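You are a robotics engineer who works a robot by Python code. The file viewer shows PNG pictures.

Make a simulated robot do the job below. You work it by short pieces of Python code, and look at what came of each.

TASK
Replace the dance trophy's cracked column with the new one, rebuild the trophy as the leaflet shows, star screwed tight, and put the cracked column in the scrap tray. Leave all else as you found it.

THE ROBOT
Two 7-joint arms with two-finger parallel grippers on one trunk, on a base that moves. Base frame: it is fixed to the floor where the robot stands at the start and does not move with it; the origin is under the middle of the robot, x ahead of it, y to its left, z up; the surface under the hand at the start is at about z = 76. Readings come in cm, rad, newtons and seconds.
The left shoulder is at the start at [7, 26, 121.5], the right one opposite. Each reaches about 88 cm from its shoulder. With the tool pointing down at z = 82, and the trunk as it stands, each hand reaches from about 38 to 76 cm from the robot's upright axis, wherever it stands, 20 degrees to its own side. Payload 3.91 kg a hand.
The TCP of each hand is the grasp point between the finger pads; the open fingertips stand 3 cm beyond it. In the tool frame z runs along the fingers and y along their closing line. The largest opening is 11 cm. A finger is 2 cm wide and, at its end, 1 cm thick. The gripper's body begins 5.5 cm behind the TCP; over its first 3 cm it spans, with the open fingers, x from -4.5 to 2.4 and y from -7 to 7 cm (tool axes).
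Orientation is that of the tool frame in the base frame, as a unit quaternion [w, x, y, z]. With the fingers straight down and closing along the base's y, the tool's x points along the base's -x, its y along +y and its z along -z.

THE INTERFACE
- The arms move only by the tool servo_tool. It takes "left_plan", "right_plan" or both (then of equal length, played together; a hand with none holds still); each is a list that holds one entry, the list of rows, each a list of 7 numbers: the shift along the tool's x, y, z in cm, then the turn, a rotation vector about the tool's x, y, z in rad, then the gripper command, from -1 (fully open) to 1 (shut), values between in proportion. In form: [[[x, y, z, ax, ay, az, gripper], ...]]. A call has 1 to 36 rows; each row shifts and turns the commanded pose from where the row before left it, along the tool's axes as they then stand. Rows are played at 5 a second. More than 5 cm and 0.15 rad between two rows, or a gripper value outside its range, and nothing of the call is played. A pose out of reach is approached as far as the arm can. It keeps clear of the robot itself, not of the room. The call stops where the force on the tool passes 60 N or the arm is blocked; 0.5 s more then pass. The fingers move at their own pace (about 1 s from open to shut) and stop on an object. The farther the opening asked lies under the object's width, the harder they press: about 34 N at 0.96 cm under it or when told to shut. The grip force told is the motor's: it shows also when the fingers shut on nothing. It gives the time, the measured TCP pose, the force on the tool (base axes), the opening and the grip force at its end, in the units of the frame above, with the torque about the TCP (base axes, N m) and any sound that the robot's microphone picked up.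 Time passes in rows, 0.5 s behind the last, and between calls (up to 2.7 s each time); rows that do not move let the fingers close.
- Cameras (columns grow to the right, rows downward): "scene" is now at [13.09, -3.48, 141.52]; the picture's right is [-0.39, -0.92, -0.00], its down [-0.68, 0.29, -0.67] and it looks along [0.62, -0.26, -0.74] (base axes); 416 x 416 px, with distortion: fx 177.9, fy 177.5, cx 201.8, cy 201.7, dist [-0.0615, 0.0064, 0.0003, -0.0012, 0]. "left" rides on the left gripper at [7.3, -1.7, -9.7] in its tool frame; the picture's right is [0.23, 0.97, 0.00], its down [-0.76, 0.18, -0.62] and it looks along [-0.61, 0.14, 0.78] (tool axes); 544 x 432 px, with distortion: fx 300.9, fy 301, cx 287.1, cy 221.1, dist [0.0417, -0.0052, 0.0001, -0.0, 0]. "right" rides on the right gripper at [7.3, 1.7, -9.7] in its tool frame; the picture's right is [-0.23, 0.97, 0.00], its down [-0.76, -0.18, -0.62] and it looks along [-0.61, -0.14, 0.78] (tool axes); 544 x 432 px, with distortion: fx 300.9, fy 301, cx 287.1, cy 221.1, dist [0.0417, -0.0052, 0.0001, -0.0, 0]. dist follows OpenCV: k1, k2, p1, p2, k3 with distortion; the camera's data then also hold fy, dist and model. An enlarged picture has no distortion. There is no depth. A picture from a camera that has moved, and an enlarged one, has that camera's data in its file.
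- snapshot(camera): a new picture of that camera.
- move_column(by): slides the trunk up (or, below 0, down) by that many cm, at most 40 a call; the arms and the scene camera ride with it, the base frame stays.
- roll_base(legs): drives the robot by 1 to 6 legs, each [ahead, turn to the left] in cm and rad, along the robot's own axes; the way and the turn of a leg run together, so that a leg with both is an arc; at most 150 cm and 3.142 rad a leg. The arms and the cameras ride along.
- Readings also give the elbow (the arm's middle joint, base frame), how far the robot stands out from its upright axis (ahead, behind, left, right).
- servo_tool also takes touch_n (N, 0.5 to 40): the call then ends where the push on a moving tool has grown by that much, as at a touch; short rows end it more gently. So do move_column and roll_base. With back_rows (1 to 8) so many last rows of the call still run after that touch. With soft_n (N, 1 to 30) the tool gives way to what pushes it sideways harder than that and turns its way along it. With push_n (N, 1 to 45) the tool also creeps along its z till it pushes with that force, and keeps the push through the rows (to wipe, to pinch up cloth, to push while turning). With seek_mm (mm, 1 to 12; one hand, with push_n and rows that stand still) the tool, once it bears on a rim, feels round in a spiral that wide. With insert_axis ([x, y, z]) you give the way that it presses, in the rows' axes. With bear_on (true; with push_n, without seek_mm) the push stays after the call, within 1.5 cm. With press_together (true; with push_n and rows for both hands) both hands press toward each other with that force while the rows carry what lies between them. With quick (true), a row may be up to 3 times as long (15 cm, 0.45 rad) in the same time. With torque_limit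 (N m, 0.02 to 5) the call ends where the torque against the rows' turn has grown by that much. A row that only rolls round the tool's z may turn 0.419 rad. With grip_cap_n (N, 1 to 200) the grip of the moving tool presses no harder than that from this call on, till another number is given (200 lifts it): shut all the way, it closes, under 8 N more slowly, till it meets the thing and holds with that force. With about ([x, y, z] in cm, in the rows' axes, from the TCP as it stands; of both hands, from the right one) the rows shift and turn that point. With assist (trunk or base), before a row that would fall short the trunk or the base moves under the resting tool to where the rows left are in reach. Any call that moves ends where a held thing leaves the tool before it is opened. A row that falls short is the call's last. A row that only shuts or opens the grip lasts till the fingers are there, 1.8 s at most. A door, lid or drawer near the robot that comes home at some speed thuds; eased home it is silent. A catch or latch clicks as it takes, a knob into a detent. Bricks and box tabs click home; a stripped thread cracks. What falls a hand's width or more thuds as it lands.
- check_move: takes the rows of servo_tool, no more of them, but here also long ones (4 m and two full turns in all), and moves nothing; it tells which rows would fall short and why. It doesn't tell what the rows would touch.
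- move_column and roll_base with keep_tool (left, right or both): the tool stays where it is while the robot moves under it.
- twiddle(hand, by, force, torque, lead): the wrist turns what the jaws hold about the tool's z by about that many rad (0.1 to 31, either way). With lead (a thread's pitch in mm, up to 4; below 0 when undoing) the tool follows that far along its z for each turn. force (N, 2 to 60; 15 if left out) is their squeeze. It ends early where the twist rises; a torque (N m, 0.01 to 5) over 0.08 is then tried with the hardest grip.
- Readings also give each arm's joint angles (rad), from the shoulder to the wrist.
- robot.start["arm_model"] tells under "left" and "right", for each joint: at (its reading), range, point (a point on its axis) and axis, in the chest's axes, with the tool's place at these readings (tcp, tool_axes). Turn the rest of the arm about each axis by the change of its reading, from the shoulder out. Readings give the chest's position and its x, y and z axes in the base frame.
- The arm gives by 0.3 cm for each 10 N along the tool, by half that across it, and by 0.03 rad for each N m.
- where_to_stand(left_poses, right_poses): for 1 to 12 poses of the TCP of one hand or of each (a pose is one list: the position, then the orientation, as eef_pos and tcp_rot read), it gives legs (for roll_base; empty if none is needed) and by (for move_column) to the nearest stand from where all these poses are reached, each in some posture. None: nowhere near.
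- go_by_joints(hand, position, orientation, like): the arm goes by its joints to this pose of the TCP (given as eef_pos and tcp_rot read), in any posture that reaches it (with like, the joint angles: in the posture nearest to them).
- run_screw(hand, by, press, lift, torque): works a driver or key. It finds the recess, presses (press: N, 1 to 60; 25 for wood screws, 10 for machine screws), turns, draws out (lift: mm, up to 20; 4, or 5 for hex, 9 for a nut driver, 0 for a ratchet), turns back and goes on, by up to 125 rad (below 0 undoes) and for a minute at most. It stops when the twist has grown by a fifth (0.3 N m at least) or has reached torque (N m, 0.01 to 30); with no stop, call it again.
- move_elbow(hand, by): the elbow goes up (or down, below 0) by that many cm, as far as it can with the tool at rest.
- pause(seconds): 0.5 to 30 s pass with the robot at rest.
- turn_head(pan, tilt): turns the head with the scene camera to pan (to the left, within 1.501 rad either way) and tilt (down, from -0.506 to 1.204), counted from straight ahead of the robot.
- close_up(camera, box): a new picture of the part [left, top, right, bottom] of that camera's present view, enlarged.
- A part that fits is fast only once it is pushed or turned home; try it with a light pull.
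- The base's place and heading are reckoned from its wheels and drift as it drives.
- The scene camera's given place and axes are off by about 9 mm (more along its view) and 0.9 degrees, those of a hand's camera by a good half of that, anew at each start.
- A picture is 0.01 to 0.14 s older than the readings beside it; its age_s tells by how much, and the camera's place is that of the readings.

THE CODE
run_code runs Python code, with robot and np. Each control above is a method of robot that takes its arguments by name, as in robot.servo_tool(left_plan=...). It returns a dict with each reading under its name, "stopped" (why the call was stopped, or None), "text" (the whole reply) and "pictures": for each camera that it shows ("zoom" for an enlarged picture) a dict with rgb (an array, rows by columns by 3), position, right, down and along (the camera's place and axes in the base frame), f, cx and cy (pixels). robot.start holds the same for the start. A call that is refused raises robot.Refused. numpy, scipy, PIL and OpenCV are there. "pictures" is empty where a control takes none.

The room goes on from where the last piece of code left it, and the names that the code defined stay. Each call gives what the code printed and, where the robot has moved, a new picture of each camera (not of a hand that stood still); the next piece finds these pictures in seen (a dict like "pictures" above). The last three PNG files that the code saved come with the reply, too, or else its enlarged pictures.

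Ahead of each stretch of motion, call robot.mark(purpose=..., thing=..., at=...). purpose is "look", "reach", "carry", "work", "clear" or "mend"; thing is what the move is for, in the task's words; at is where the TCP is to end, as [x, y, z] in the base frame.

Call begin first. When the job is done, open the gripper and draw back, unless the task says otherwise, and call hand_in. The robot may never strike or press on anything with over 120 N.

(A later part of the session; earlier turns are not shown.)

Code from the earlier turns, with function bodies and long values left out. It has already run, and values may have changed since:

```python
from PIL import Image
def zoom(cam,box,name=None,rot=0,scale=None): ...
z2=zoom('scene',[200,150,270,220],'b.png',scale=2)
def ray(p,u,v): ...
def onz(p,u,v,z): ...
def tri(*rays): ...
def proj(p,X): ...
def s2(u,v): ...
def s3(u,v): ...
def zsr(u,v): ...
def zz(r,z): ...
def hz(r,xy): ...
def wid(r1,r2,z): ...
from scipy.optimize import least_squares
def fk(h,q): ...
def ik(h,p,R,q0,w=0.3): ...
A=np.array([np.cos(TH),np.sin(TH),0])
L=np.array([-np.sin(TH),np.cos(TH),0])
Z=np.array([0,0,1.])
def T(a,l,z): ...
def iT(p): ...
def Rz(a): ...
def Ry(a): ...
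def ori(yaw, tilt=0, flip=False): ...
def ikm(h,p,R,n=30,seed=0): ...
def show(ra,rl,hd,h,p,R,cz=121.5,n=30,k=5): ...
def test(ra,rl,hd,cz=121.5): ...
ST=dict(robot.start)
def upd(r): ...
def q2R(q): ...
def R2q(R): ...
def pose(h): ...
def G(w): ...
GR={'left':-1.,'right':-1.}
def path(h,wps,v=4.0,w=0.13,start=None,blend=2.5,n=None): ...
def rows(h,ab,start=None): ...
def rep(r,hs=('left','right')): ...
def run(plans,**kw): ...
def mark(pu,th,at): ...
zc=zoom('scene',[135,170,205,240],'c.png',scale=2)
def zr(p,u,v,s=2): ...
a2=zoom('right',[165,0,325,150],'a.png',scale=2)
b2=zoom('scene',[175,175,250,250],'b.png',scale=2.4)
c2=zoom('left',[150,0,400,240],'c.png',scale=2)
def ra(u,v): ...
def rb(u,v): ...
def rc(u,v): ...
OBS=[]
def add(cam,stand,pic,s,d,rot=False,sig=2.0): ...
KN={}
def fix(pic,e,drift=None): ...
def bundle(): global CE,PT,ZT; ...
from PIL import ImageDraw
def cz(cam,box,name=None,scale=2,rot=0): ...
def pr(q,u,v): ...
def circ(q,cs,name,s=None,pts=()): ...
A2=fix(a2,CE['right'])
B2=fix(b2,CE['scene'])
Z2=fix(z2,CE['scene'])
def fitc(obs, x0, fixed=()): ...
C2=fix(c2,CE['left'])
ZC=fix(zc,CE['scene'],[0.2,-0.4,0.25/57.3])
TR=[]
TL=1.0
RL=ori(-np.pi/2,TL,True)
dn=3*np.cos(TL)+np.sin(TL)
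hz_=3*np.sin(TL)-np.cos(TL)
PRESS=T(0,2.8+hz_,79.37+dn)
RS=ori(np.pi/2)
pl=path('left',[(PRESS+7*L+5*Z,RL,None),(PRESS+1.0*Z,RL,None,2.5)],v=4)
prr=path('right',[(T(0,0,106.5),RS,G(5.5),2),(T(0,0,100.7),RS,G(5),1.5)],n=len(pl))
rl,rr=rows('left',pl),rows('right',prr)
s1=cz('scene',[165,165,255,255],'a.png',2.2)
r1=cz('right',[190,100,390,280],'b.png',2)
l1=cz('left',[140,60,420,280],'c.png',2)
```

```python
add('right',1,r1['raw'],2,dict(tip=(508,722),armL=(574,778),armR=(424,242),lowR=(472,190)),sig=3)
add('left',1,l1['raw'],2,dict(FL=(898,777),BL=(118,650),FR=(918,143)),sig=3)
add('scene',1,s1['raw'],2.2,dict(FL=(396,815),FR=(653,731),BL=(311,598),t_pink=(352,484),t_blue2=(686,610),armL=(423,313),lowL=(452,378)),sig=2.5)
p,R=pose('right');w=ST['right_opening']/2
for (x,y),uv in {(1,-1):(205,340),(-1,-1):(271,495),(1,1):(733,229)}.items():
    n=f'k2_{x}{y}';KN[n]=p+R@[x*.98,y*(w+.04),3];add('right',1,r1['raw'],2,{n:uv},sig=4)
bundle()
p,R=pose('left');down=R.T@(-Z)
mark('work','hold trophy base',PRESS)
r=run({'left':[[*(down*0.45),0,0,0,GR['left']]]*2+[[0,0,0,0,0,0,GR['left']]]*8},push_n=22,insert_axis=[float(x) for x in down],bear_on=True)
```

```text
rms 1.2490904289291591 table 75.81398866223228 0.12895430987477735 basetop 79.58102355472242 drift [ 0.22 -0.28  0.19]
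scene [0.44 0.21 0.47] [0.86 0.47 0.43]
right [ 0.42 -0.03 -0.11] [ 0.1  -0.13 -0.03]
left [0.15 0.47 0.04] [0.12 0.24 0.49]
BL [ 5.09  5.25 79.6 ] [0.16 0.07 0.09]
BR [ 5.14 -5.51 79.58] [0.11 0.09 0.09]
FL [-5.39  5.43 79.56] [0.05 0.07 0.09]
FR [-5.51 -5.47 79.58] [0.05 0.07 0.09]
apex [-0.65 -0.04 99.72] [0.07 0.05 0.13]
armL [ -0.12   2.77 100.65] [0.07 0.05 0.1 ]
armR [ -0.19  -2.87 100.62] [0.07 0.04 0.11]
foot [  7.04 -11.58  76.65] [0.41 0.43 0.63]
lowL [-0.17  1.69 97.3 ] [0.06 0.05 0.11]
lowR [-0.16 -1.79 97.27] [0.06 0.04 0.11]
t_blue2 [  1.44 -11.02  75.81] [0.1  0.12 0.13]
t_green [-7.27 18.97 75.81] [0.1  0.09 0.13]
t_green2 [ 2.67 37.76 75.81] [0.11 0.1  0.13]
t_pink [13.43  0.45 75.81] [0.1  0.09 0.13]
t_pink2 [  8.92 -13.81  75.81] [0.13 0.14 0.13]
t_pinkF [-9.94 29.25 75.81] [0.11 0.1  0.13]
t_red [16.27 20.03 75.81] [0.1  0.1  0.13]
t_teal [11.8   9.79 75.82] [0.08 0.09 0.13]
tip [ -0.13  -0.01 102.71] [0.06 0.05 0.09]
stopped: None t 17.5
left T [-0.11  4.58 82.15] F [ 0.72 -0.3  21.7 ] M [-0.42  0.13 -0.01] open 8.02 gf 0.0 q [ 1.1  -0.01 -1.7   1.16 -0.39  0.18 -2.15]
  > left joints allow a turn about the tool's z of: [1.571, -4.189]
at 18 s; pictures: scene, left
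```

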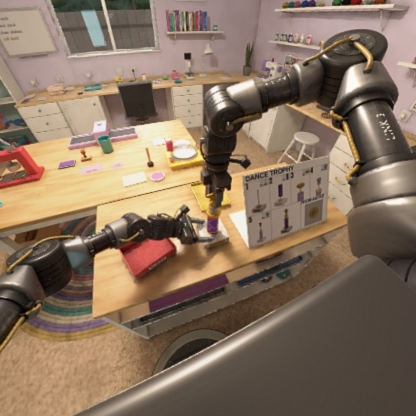

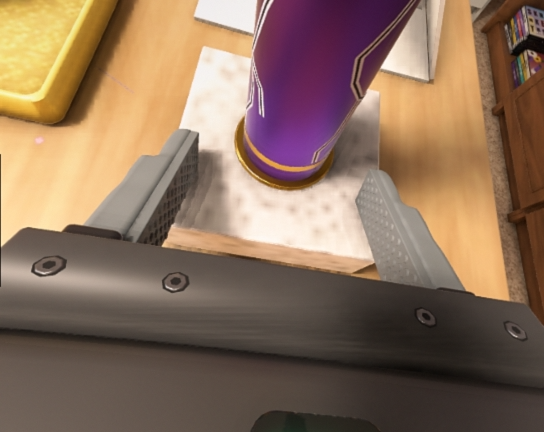

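```python
OBS=[o for o in OBS if not(o[2] is l1['raw'] and o[3]=='BL')]
mark('work','unscrew star',T(0,0,100.7))
r=run({'right':[[-0.0,0,0,0,0,0,1.0]]+[[0,0,0,0,0,0,1.0]]*2})
r=run({'right':[[0,0,0,0,0,-0.08,1.0]]+[[0,0,0,0,0,-0.12,1.0]]*4},torque_limit=1.5)
rep(r,('left',))
def yaw(h='right'):
    R=pose(h)[1];x=-R[:,0];return float(np.arctan2(x@L,x@A))%(2*np.pi)
print(yaw())
s1=cz('scene',[165,165,255,255],'a.png',2.2)
r1=cz('right',[190,100,390,280],'b.png',2)
```

```text
stopped: None t 18.9
right T [  0.02  -0.04 100.81] F [ 2.48 -0.6   0.  ] M [-0.01  0.01 -0.04] open 1.3 gf 34.1 q [ 2.05  0.55 -2.13  1.96 -1.15  0.27  1.41]
  > right joints allow a turn about the tool's z of: [1.571, -4.363]
stopped: None t 20.3
right T [  0.    -0.06 100.82] F [ 3.67 -1.08  0.7 ] M [ 0.01  0.06 -0.16] open 1.29 gf 34.0 q [ 2.08  0.54 -2.17  1.97 -1.11  0.27  0.87]
  > right joints allow a turn about the tool's z of: [2.094, -3.84]
stopped: None t 20.3
left T [-0.08  4.56 82.15] F [ 0.2   0.37 22.4 ] M [-0.44  0.13  0.  ] open 8.02 gf 0.1 q [ 1.1  -0.01 -1.7   1.16 -0.39  0.18 -2.15]
  > right joints allow a turn about the tool's z of: [2.094, -3.84]
2.1223970434031223
at 20 s; pictures: scene, right, a.png, b.png
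```

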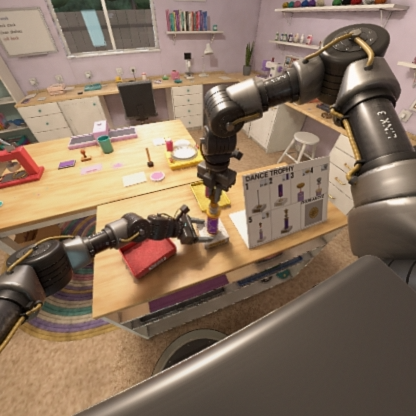

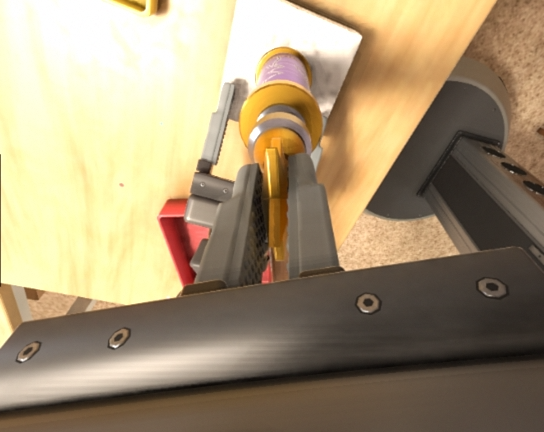

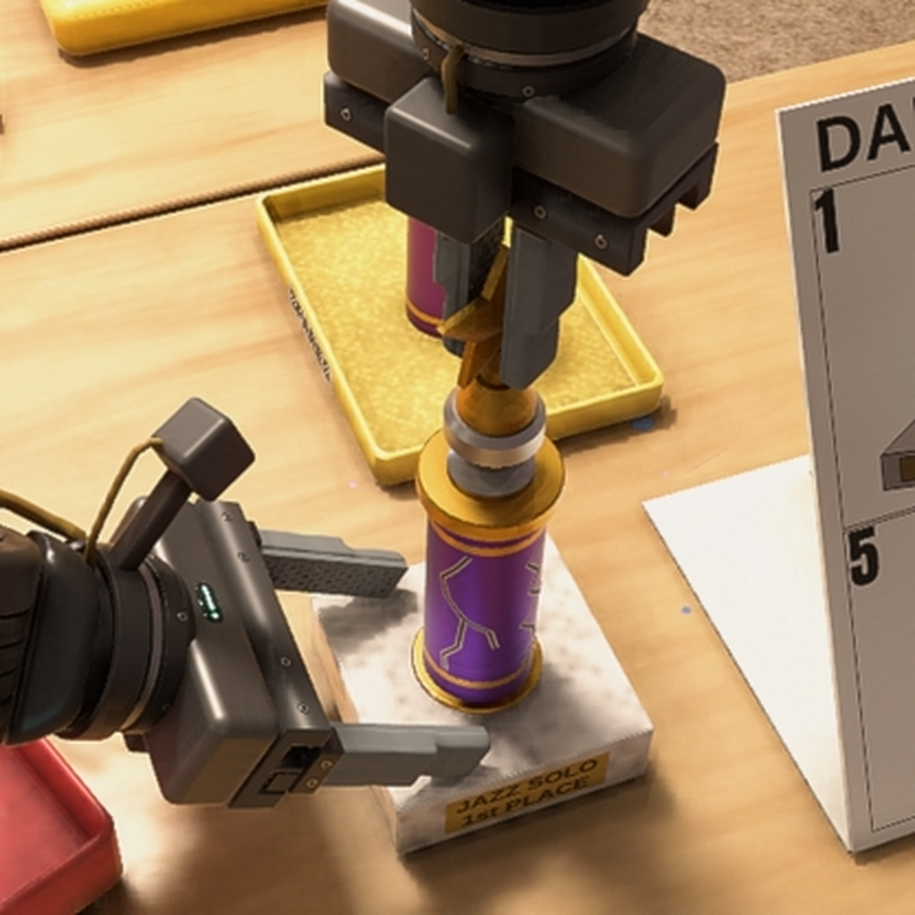

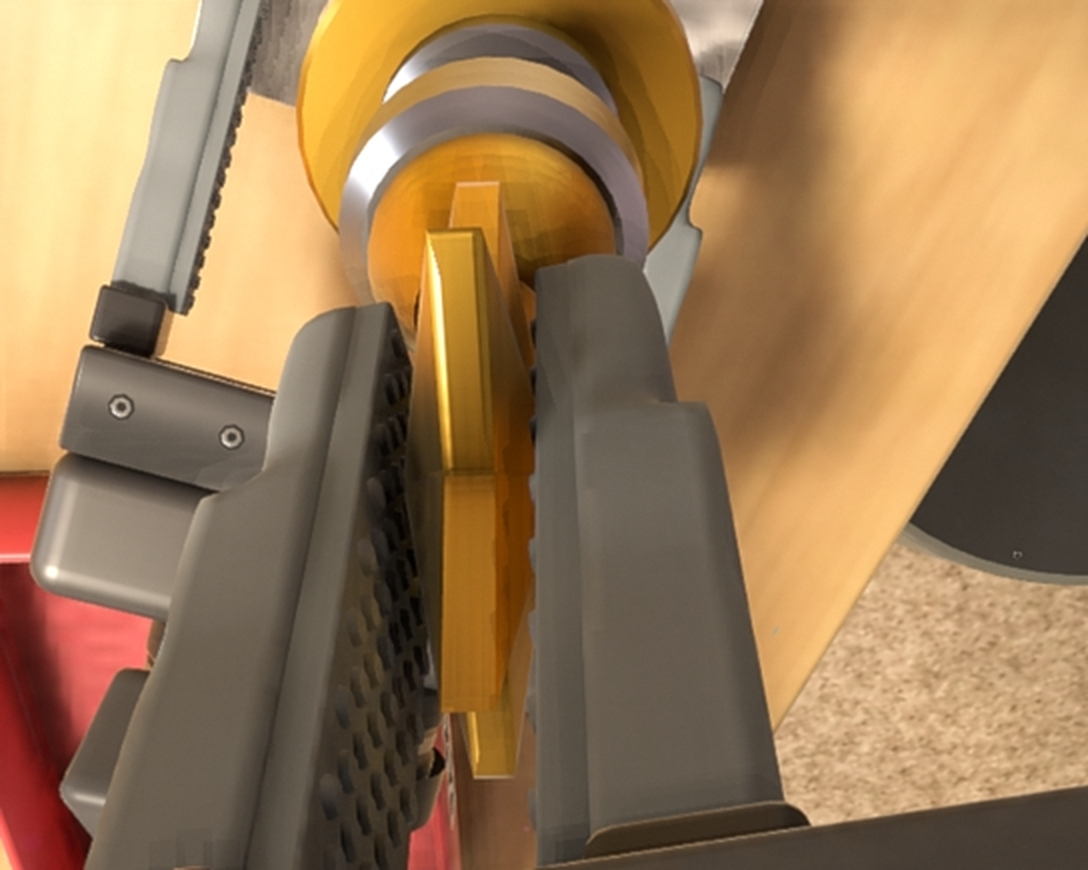

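```python
def roll(ang,g,dz=0.0,dxy=None,step=0.38):
    # ang>0: anticlockwise from above; dz: rise; shift rides on the easing rows
    s=-np.sign(ang);a=abs(ang);e=min(0.14,a/2);n=int(np.ceil((a-2*e)/step-1e-9))
    sh=np.zeros(3) if dxy is None else pose('right')[1].T@dxy
    return [[sh[0],sh[1],-dz/2,0,0,s*e,g]]+[[0,0,0,0,0,s*(a-2*e)/max(n,1),g]]*n+[[0,0,-dz/2,0,0,s*e,g]]
def fl(x): return [[float(v) for v in r] for r in x]
r=run({'right':fl(roll(5.70-yaw(),1.0,0.22,0.05*A-0.01*L)+[[0,0,0,0,0,0,1.0]]*2)},torque_limit=1.0)
print(yaw())
s1=cz('scene',[190,185,240,235],'a.png',2.2)
r1=cz('right',[190,100,390,280],'b.png',2)
```

```text
stopped: None t 22.9
right T [  0.04  -0.   100.81] F [ 5.45 -0.75 -4.  ] M [ 0.04  0.02 -0.05] open 1.29 gf 33.5 q [ 2.12  0.51 -2.25  1.97 -1.04  0.29 -2.71]
  > right joints allow a turn about the tool's z of: [5.76, -0.349]
5.709038482774018
at 23 s; pictures: scene, right, a.png, b.png
```

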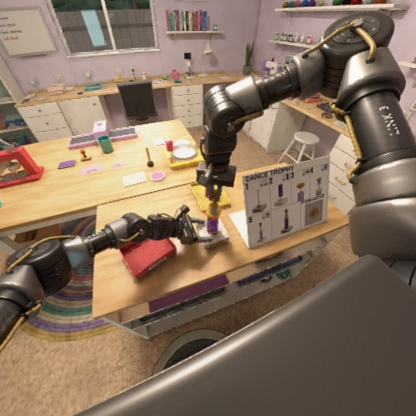

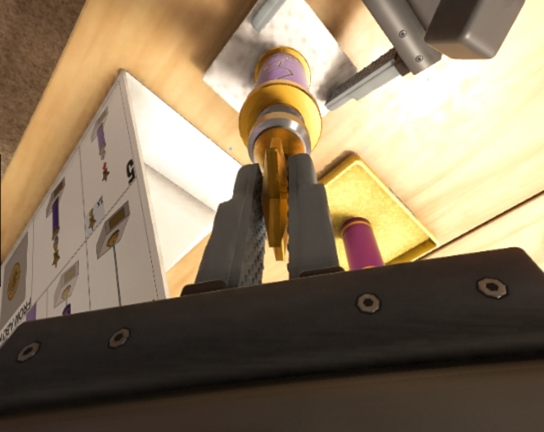

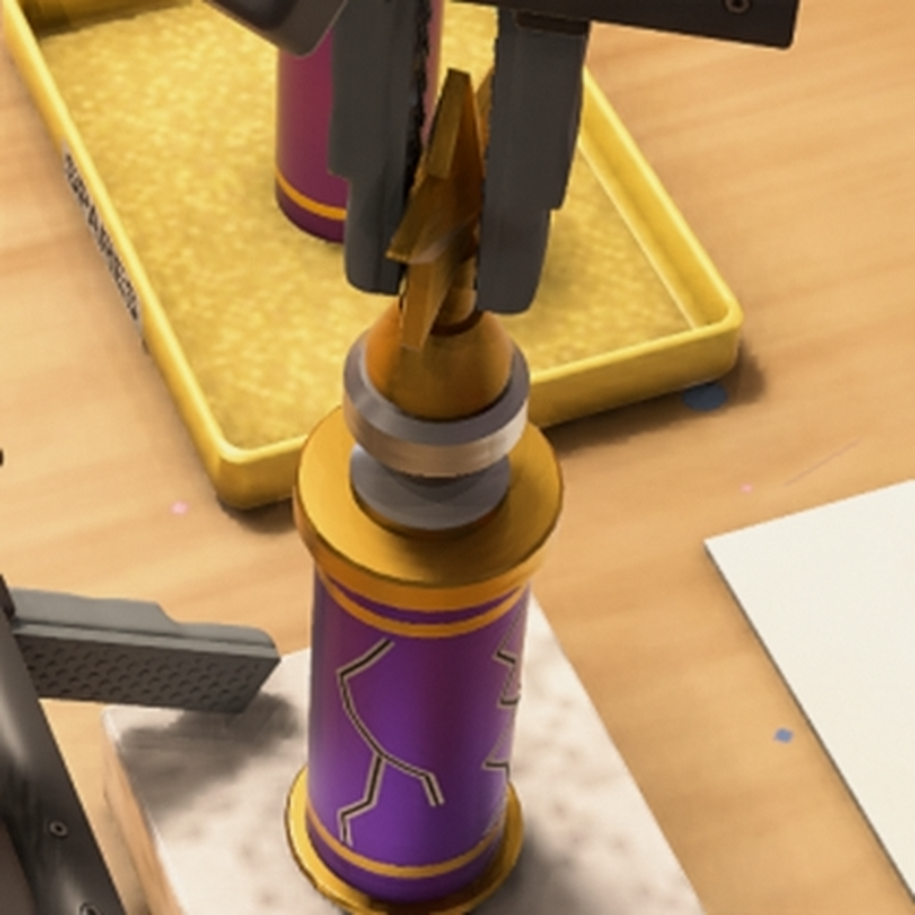

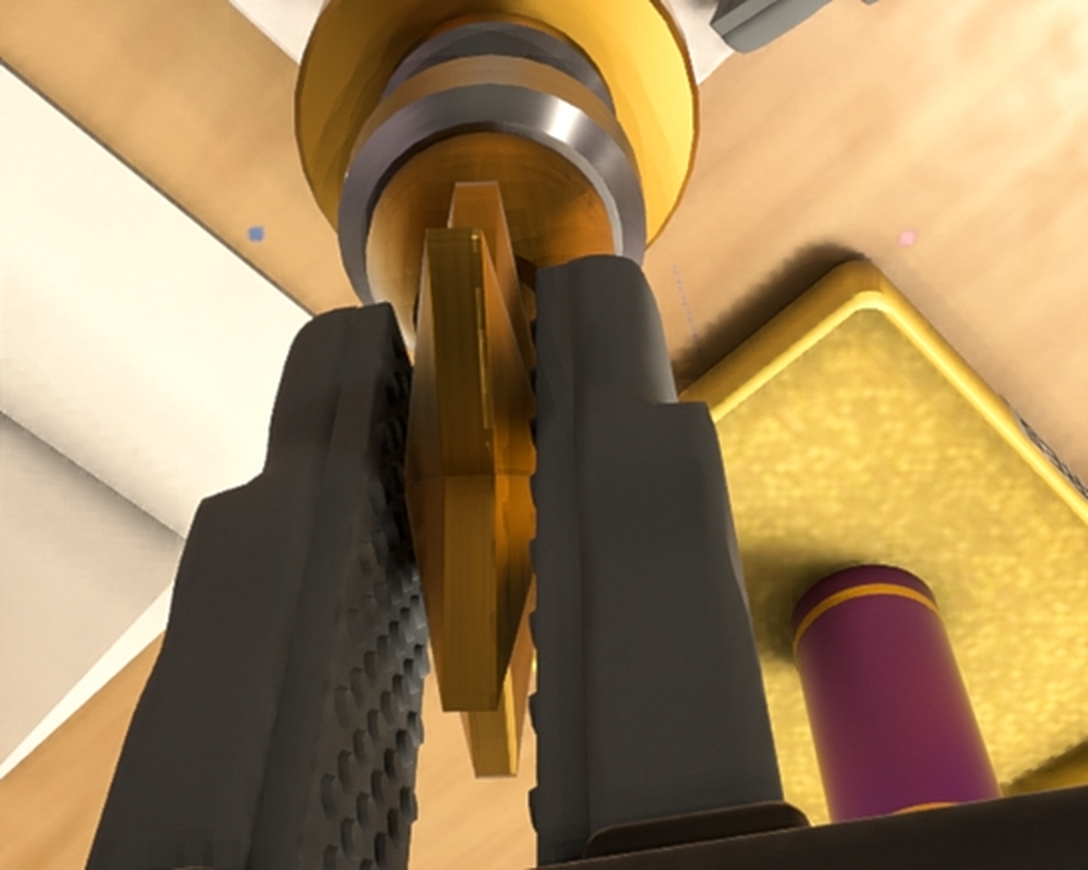

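```python
V3=dict(seen);r3=r1
TURN=[5.56-np.pi/2]
def undo():
    back=yaw()-0.15-np.pi-yaw()
    g=G(7.0)
    rw=[[0,0,0,0,0,0,g]]+roll(back,g,-0.17)+[[0,0,0,0,0,0,1.0]]+roll(5.71-(yaw()+back),1.0,0.24)+[[0,0,0,0,0,0,1.0]]*2
    r=run({'right':fl(rw)});TURN.append(np.pi);print(yaw(),sum(TURN)/2/np.pi);return r
r=undo()
s1=cz('scene',[190,185,240,235],'a.png',2.2)
r1=cz('right',[190,100,390,280],'b.png',2)
```

```text
stopped: None t 30.4
right T [  0.14  -0.08 100.97] F [ 4.87 -3.64 -1.9 ] M [-0.05 -0.09 -0.01] open 1.3 gf 34.0 q [ 2.12  0.51 -2.24  1.96 -1.05  0.3  -2.72]
  > right joints allow a turn about the tool's z of: [5.76, -0.349]
5.713509753237652 1.1349014835909381
at 30 s; pictures: scene, a.png, b.png
```

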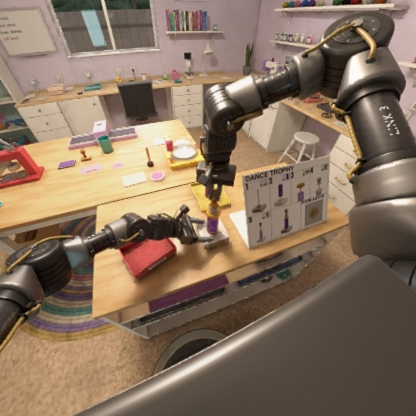

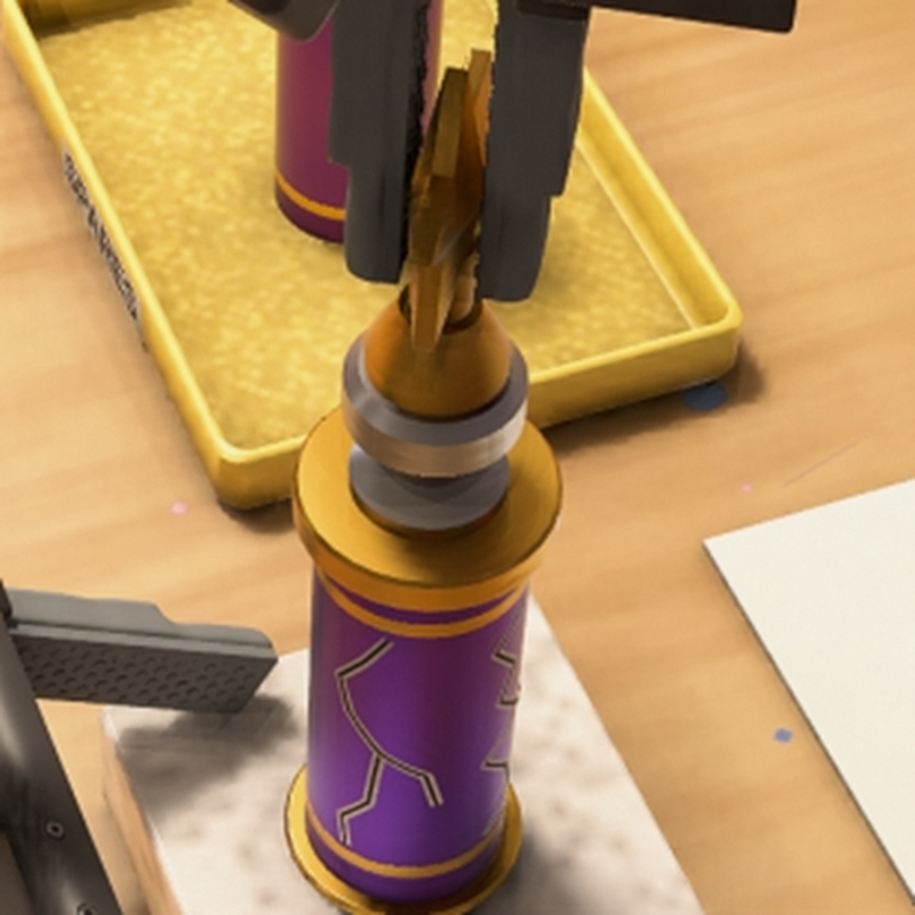

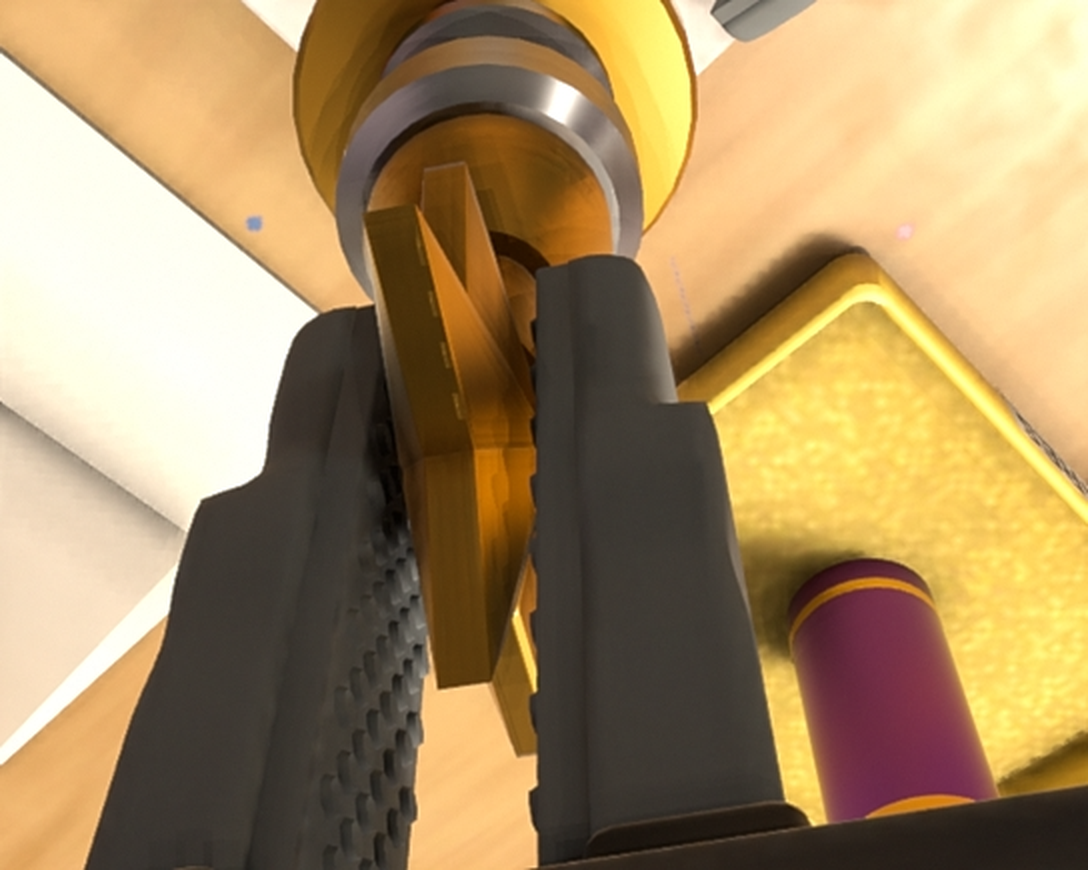

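```python
TURN=[5.71-np.pi/2,np.pi]
def undo(dxy=None,dn=-0.26,up=0.31):
    g=G(7.0)
    rw=[[0,0,0,0,0,0,g]]+roll(-np.pi,g,dn,dxy)+[[0,0,0,0,0,0,1.0]]+roll(np.pi,1.0,up)+[[0,0,0,0,0,0,1.0]]*2
    r=run({'right':fl(rw)});TURN.append(np.pi);print(yaw(),sum(TURN)/2/np.pi);return r
r=undo(0.04*A-0.03*L)
if r['right_wrist_force'][2]<-2.8: r=undo()
s1=cz('scene',[190,185,240,235],'a.png',2.2)
r1=cz('right',[190,100,390,280],'b.png',2)
```

```text
stopped: None t 37.6
right T [  0.     0.11 100.89] F [ 1.99 -1.38 -4.4 ] M [ 0.01 -0.02 -0.02] open 1.3 gf 33.7 q [ 2.11  0.52 -2.23  1.97 -1.05  0.29 -2.72]
  > right joints allow a turn about the tool's z of: [5.76, -0.349]
5.7153253953153325 1.6587747250547222
stopped: None t 44.6
right T [  0.06   0.07 100.9 ] F [-0.52  0.68 -8.3 ] M [-0.01 -0.    0.  ] open 1.3 gf 34.3 q [ 2.11  0.52 -2.23  1.96 -1.06  0.29 -2.72]
  > right joints allow a turn about the tool's z of: [5.76, -0.349]
5.709042302076822 2.1587747250547222
at 45 s; pictures: scene, a.png, b.png
```

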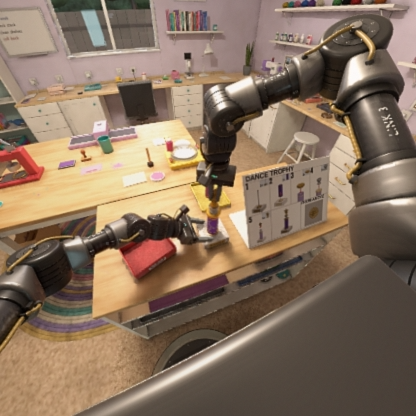

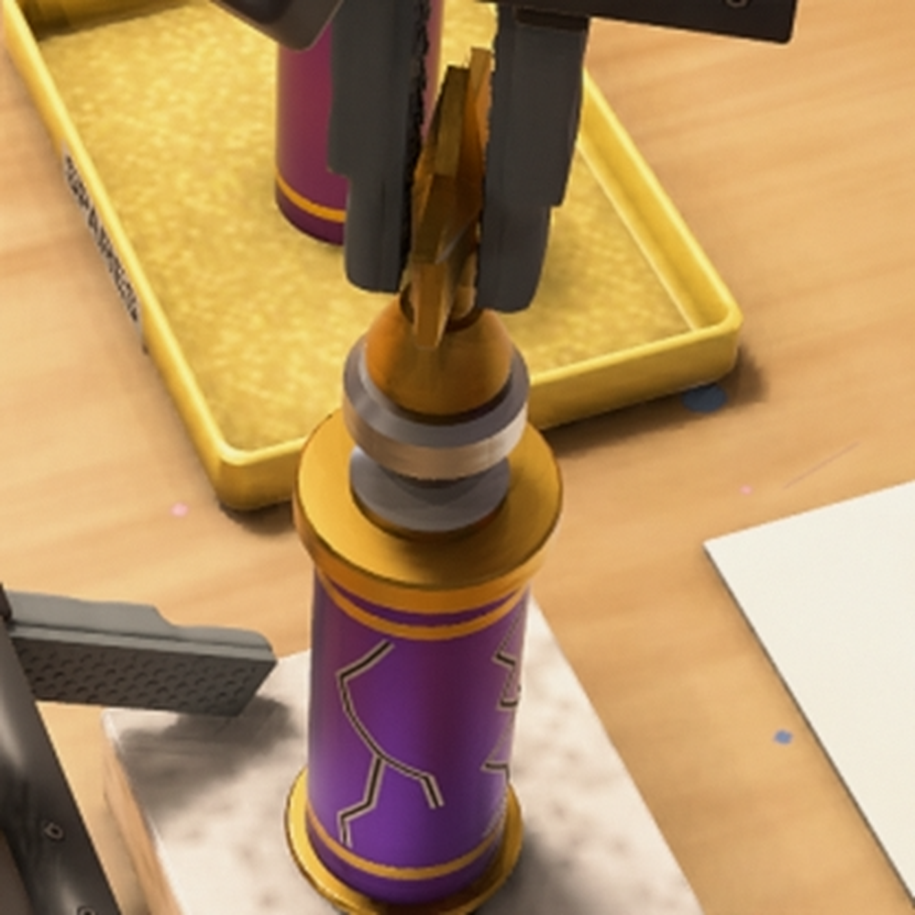

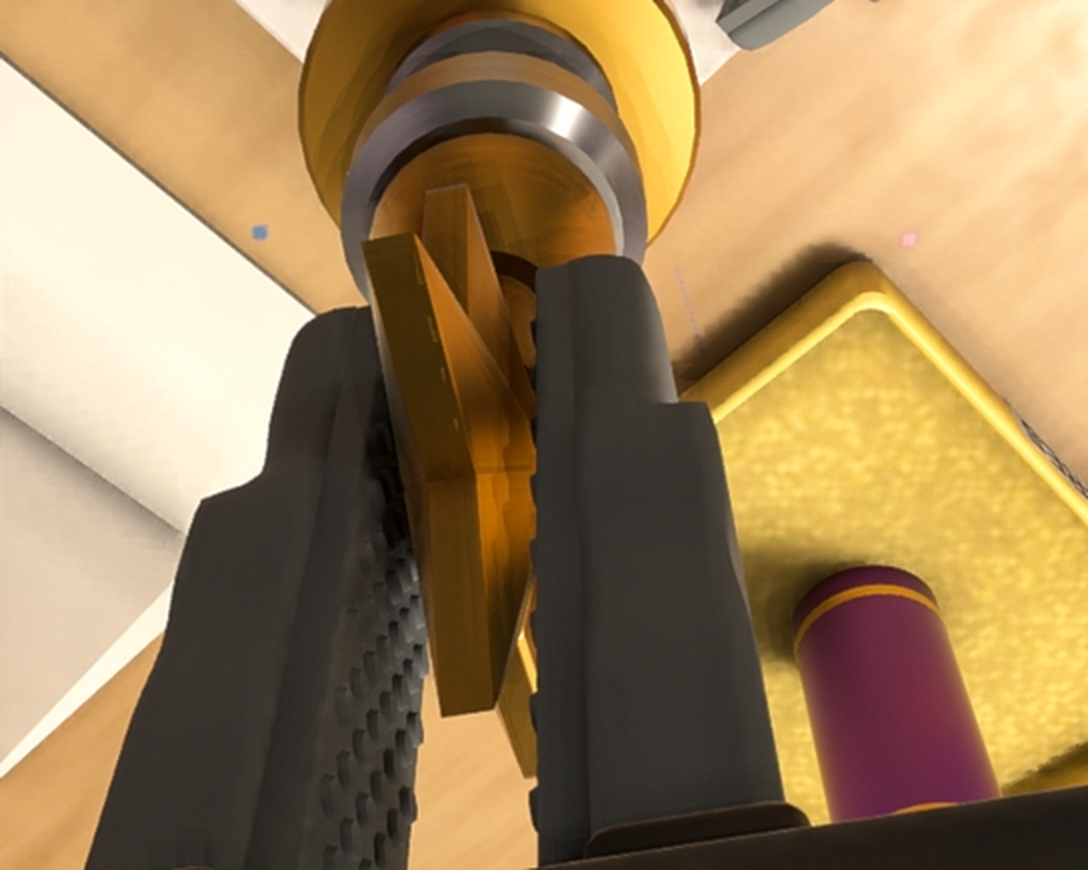

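```python
for i in range(4):
    r=undo()
    if r['right_wrist_force'][2]>-2.5 or r['stopped']: break
s1=cz('scene',[190,185,240,235],'a.png',2.2)
r1=cz('right',[190,100,390,280],'b.png',2)
```

```text
stopped: None t 52.0
right T [  0.18  -0.01 101.02] F [ 4.23 -1.54 -6.5 ] M [-0.02 -0.08 -0.02] open 1.3 gf 34.1 q [ 2.1   0.52 -2.21  1.96 -1.08  0.29 -2.72]
  > right joints allow a turn about the tool's z of: [5.76, -0.349]
5.713510201217198 2.6587747250547222
stopped: None t 59.0
right T [  0.14   0.01 101.05] F [ 3.67 -0.03 -4.2 ] M [ 0.01  0.01 -0.06] open 1.3 gf 34.3 q [ 2.1   0.52 -2.21  1.97 -1.07  0.29 -2.72]
  > right joints allow a turn about the tool's z of: [5.76, -0.349]
5.710855504845898 3.1587747250547222
stopped: None t 66.2
right T [ -0.03  -0.05 101.12] F [ 1.13 -0.28 -8.1 ] M [ 0.02  0.02 -0.01] open 1.3 gf 34.2 q [ 2.1   0.52 -2.2   1.96 -1.08  0.29 -2.72]
  > right joints allow a turn about the tool's z of: [5.76, -0.349]
5.707224523871874 3.6587747250547222
stopped: None t 74.3
right T [ -0.08   0.   101.38] F [-0.56  0.46 -0.1 ] M [0.04 0.02 0.02] open 1.3 gf 33.9 q [ 2.1   0.53 -2.2   1.96 -1.08  0.3  -2.72]
  > right joints allow a turn about the tool's z of: [5.76, -0.349]
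5.704567704859541 4.158774725054722
at 74 s; pictures: scene, right, a.png, b.png
```

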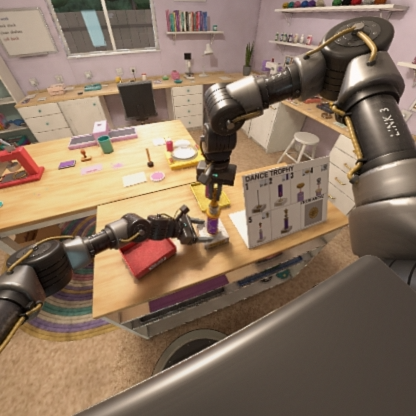

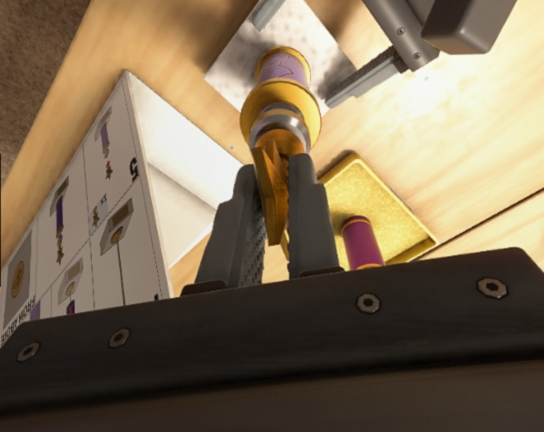

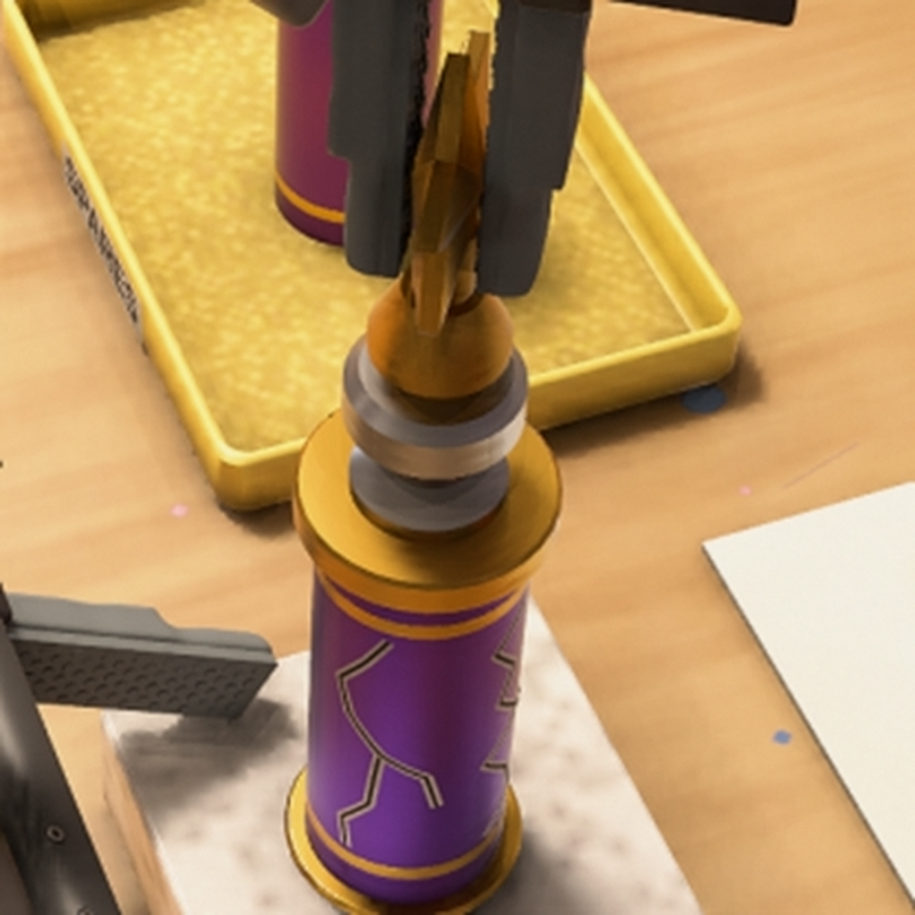

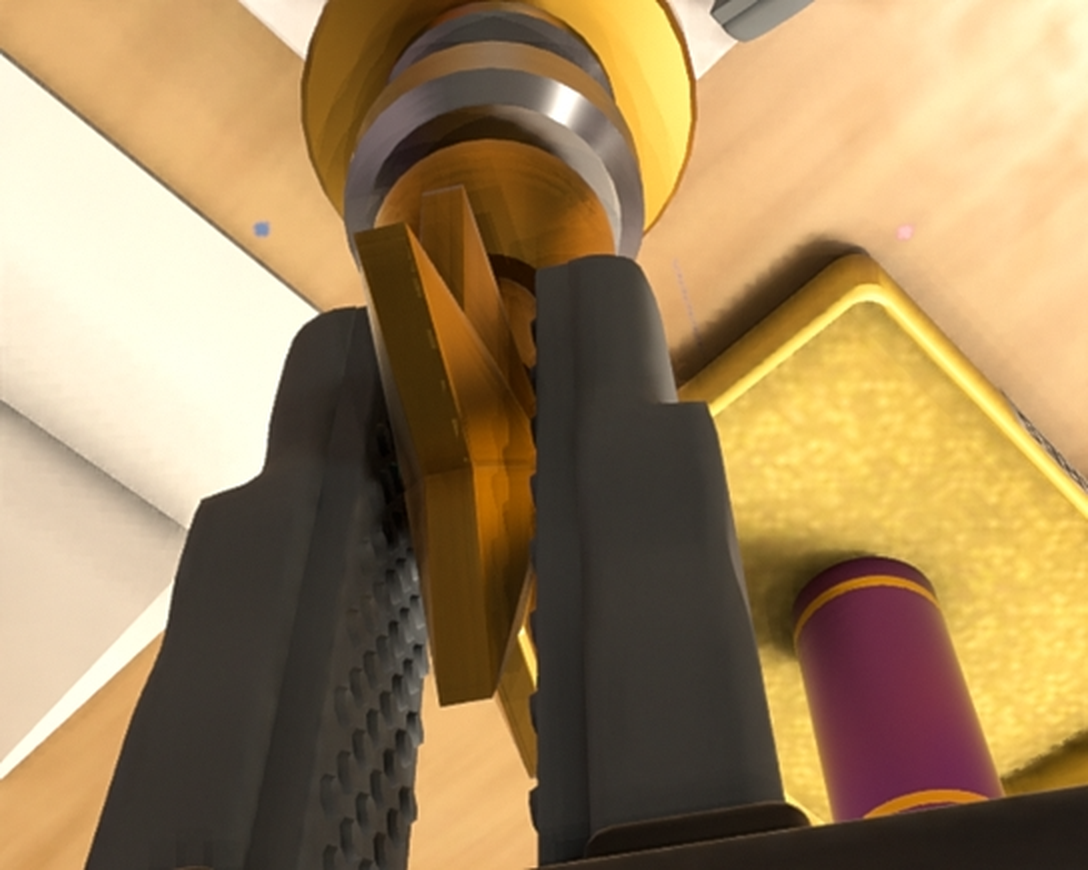

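```python
STAR_FREE=pose('right');r_starfree=r1
B2=fix(b2,CE['scene']);B2['s']=2.4
for n,uv in dict(FL=(352,462),BL=(203,128),FR=(737,368)).items(): print(n,iT(zz(pr(B2,*uv),77.6)))
R3=fix(r3['raw'],CE['right']);R3['s']=2
print('newcol',fitc([(B2,[(403,58),(525,53),(465,15),(462,97),(420,28),(508,25),(418,84),(508,83)])],[21,-8,87.1,2.2],fixed=(2,)))
print('newcol bottom',fitc([(R3,[(795,610),(815,582),(845,568),(875,566),(905,573),(930,592)])],[21,-8,76.1,2.2],fixed=(2,3)))
RP=ori(1.5*np.pi)
P_STAR=T(17,16.5,81.7)
pth=path('right',[(T(0,0,104.5),None,None,1.2),(T(17,14,104),RP,None),(P_STAR+6*Z,RP,None),(P_STAR+0.8*Z,RP,None,2)],blend=2)
rr=rows('right',pth);print(len(rr),robot.check_move(right_plan=[rr])['text'])
for p,R,g in pth: print(iT(p))
print(robot.check_move(right_plan=[rows('right',[(T(0,0,110),RP,1),(T(21.5,-8,108),RP,1),(T(21.5,-8,88),RP,1)])])['text'])
```

```text
FL [13.46 -0.51 77.6 ]
BL [32.46 -1.08 77.6 ]
FR [ 12.78 -15.45  77.6 ]
newcol (array([22.47, -8.17, 87.1 ,  2.26]), 0.07522809227214854)
newcol bottom (array([22.43, -8.08, 76.1 ,  2.2 ]), 0.03953609547512635)
20 every row is in reach
[ -0.07   0.   101.66]
[ -0.05   0.   102.47]
[  0.     0.02 103.57]
[  0.76   0.63 104.28]
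[  2.61   2.15 104.42]
[  4.72   3.89 104.36]
[  6.83   5.63 104.3 ]
[  8.94   7.37 104.24]
[ 11.06   9.1  104.17]
[ 13.17  10.84 104.11]
[ 15.25  12.57 104.  ]
[ 16.62  13.9  102.66]
[17.   14.68 99.58]
[17.   15.25 95.85]
[17.   15.82 92.12]
[17.   16.31 88.57]
[17.  16.5 86.1]
[17.   16.5  84.22]
[17.   16.5  82.92]
[17.  16.5 82.5]
right hand would fall short: row 2, 3 (row 2: joint 3 at its end (1 is at the shoulder); short by 2.0 cm and 0.0 rad; another posture of the arm reaches the last pose; with assist the robot looks for a place from which the rows are in reach)
at 74 s; pictures: scene
```

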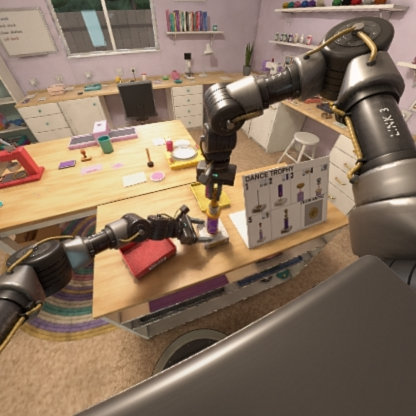

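```python
mark('carry','star',P_STAR)
r=run({'right':rr})
def lower(h,d,step=0.25,**kw):
    dn=pose(h)[1].T@(-Z);n=int(np.ceil(d/step))
    return run({h:fl([[*(dn*d/n),0,0,0,GR[h]]]*n)},**kw)
if not r['stopped']: r=lower('right',1.3,touch_n=2.5)
s1=cz('scene',[165,175,225,235],'a.png',2.2)
r1=cz('right',[190,100,390,280],'b.png',2)
```

```text
stopped: None t 79.0
right T [17.02 16.66 82.59] F [-0.75  0.4  -0.1 ] M [-0.01 -0.    0.  ] open 1.3 gf 33.7 q [ 1.45 -0.25 -2.55  0.41 -0.93  0.77 -2.11]
  > right joints allow a turn about the tool's z of: [0.0, -0.175]
stopped: None t 79.7
right T [16.88 16.69 82.31] F [0.82 0.04 0.3 ] M [-0.01 -0.04  0.02] open 1.3 gf 34.1 q [ 1.44 -0.26 -2.56  0.37 -0.94  0.79 -2.12]
  > right hand out of reach, approached as far as the arm can: row 2 (row 2: joint 3 at its end (1 is at the shoulder); short by 0.3 cm and 0.0 rad)
  > right joints allow a turn about the tool's z of: [5.061, -0.873]
at 80 s; pictures: scene, right, a.png, b.png
```

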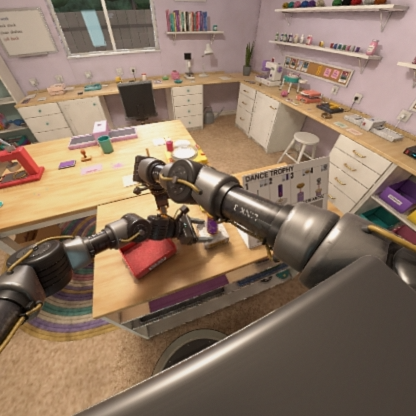

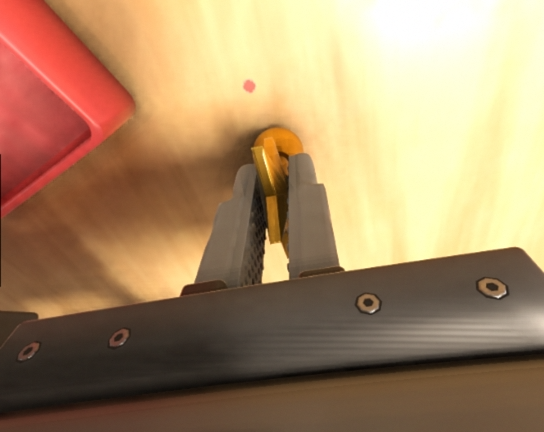

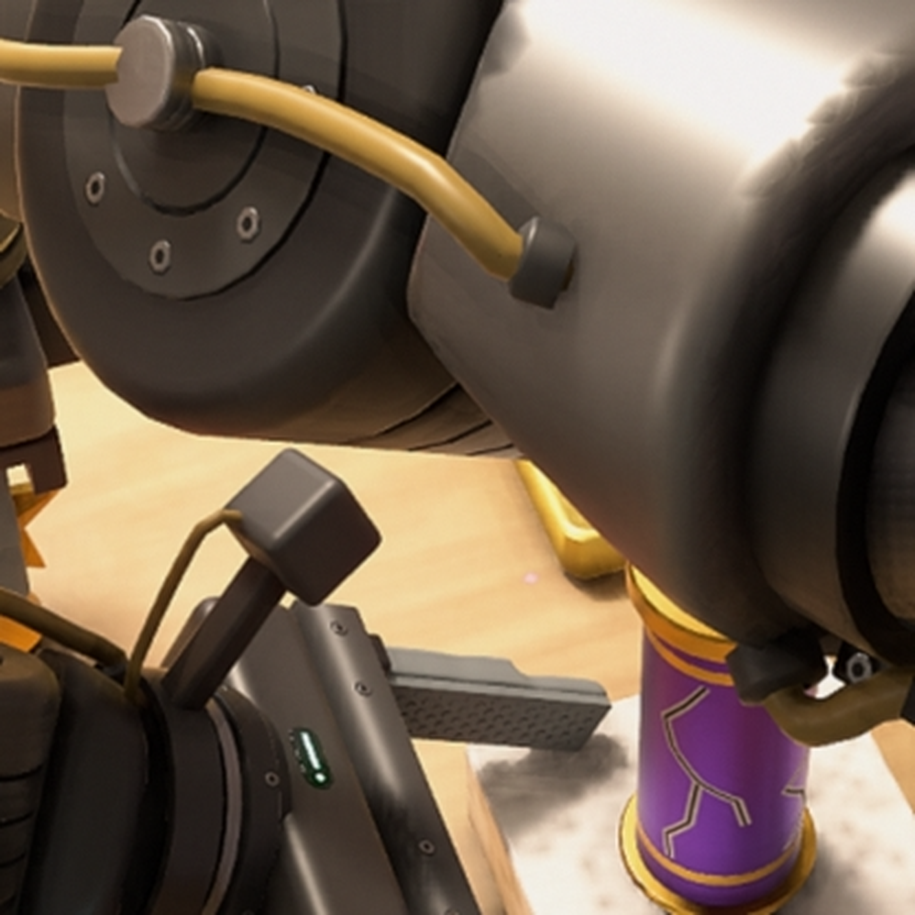

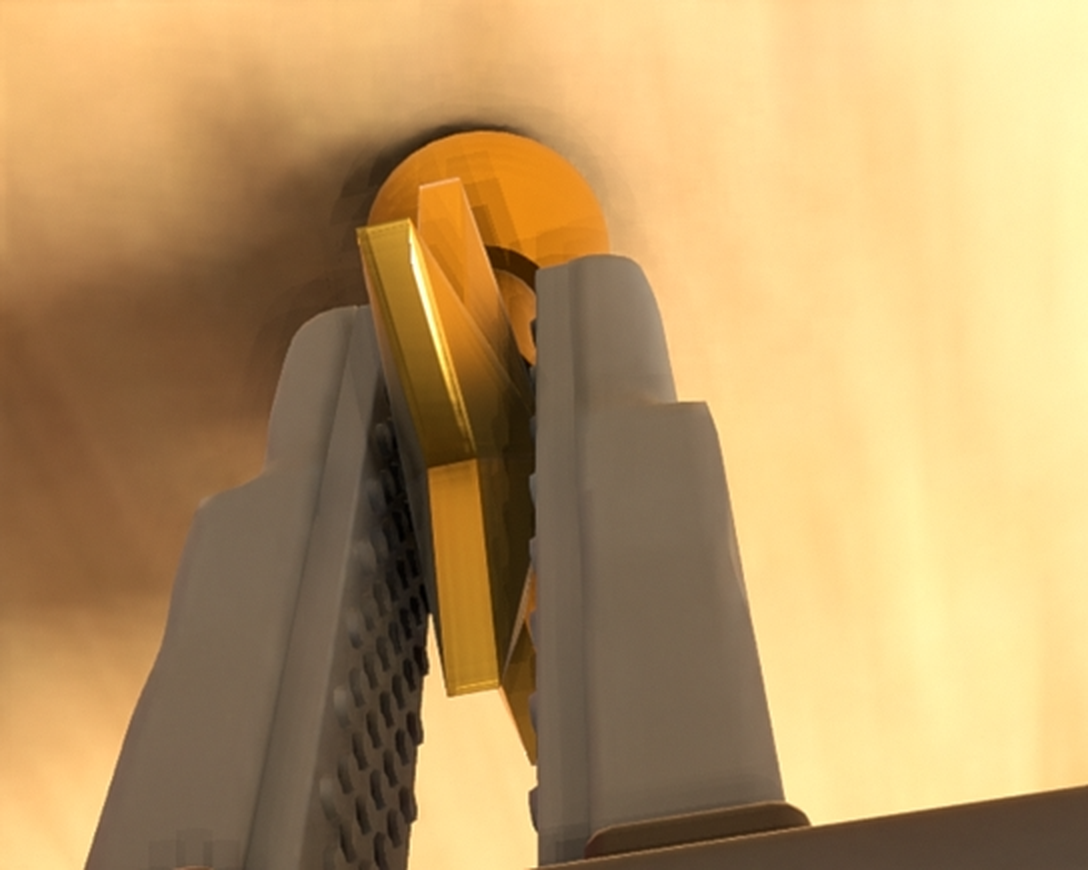

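```python
P_STAR=T(15.8,15.3,81.7)
mark('carry','star',P_STAR)
ab=[(T(16.3,16.0,82.25),RP,1),(T(15.8,15.3,82.15),RP,1)]+[(T(15.8,15.3,82.15-0.18*i),RP,1) for i in range(1,6)]
rr=rows('right',ab);print(robot.check_move(right_plan=[rr])['text'])
r=run({'right':rr},touch_n=2.5)
r1=cz('right',[190,100,390,280],'b.png',2)
print(pose('right')[1].T@np.c_[A,L,Z]*100)
```

```text
every row is in reach
stopped: stopped in row 7 (right hand): the force on the tool changed by as much as was asked; the commanded pose now lies on the row's line, as far along as the tool got t 81.9
right T [15.71 15.19 81.69] F [-0.08 -0.44  0.2 ] M [-0.02  0.03  0.02] open 1.3 gf 33.9 q [ 1.46 -0.18 -2.33  0.5  -1.05  0.57 -2.21]
  > right joints allow a turn about the tool's z of: [5.411, -1.047]
  > stopped in row 7 (right hand): the force on the tool changed by as much as was asked; the commanded pose now lies on the row's line, as far along as the tool got
[[   0.88  100.     -0.16]
 [ 100.     -0.88   -0.12]
 [  -0.12   -0.16 -100.  ]]
at 82 s; pictures: scene, right, b.png
```

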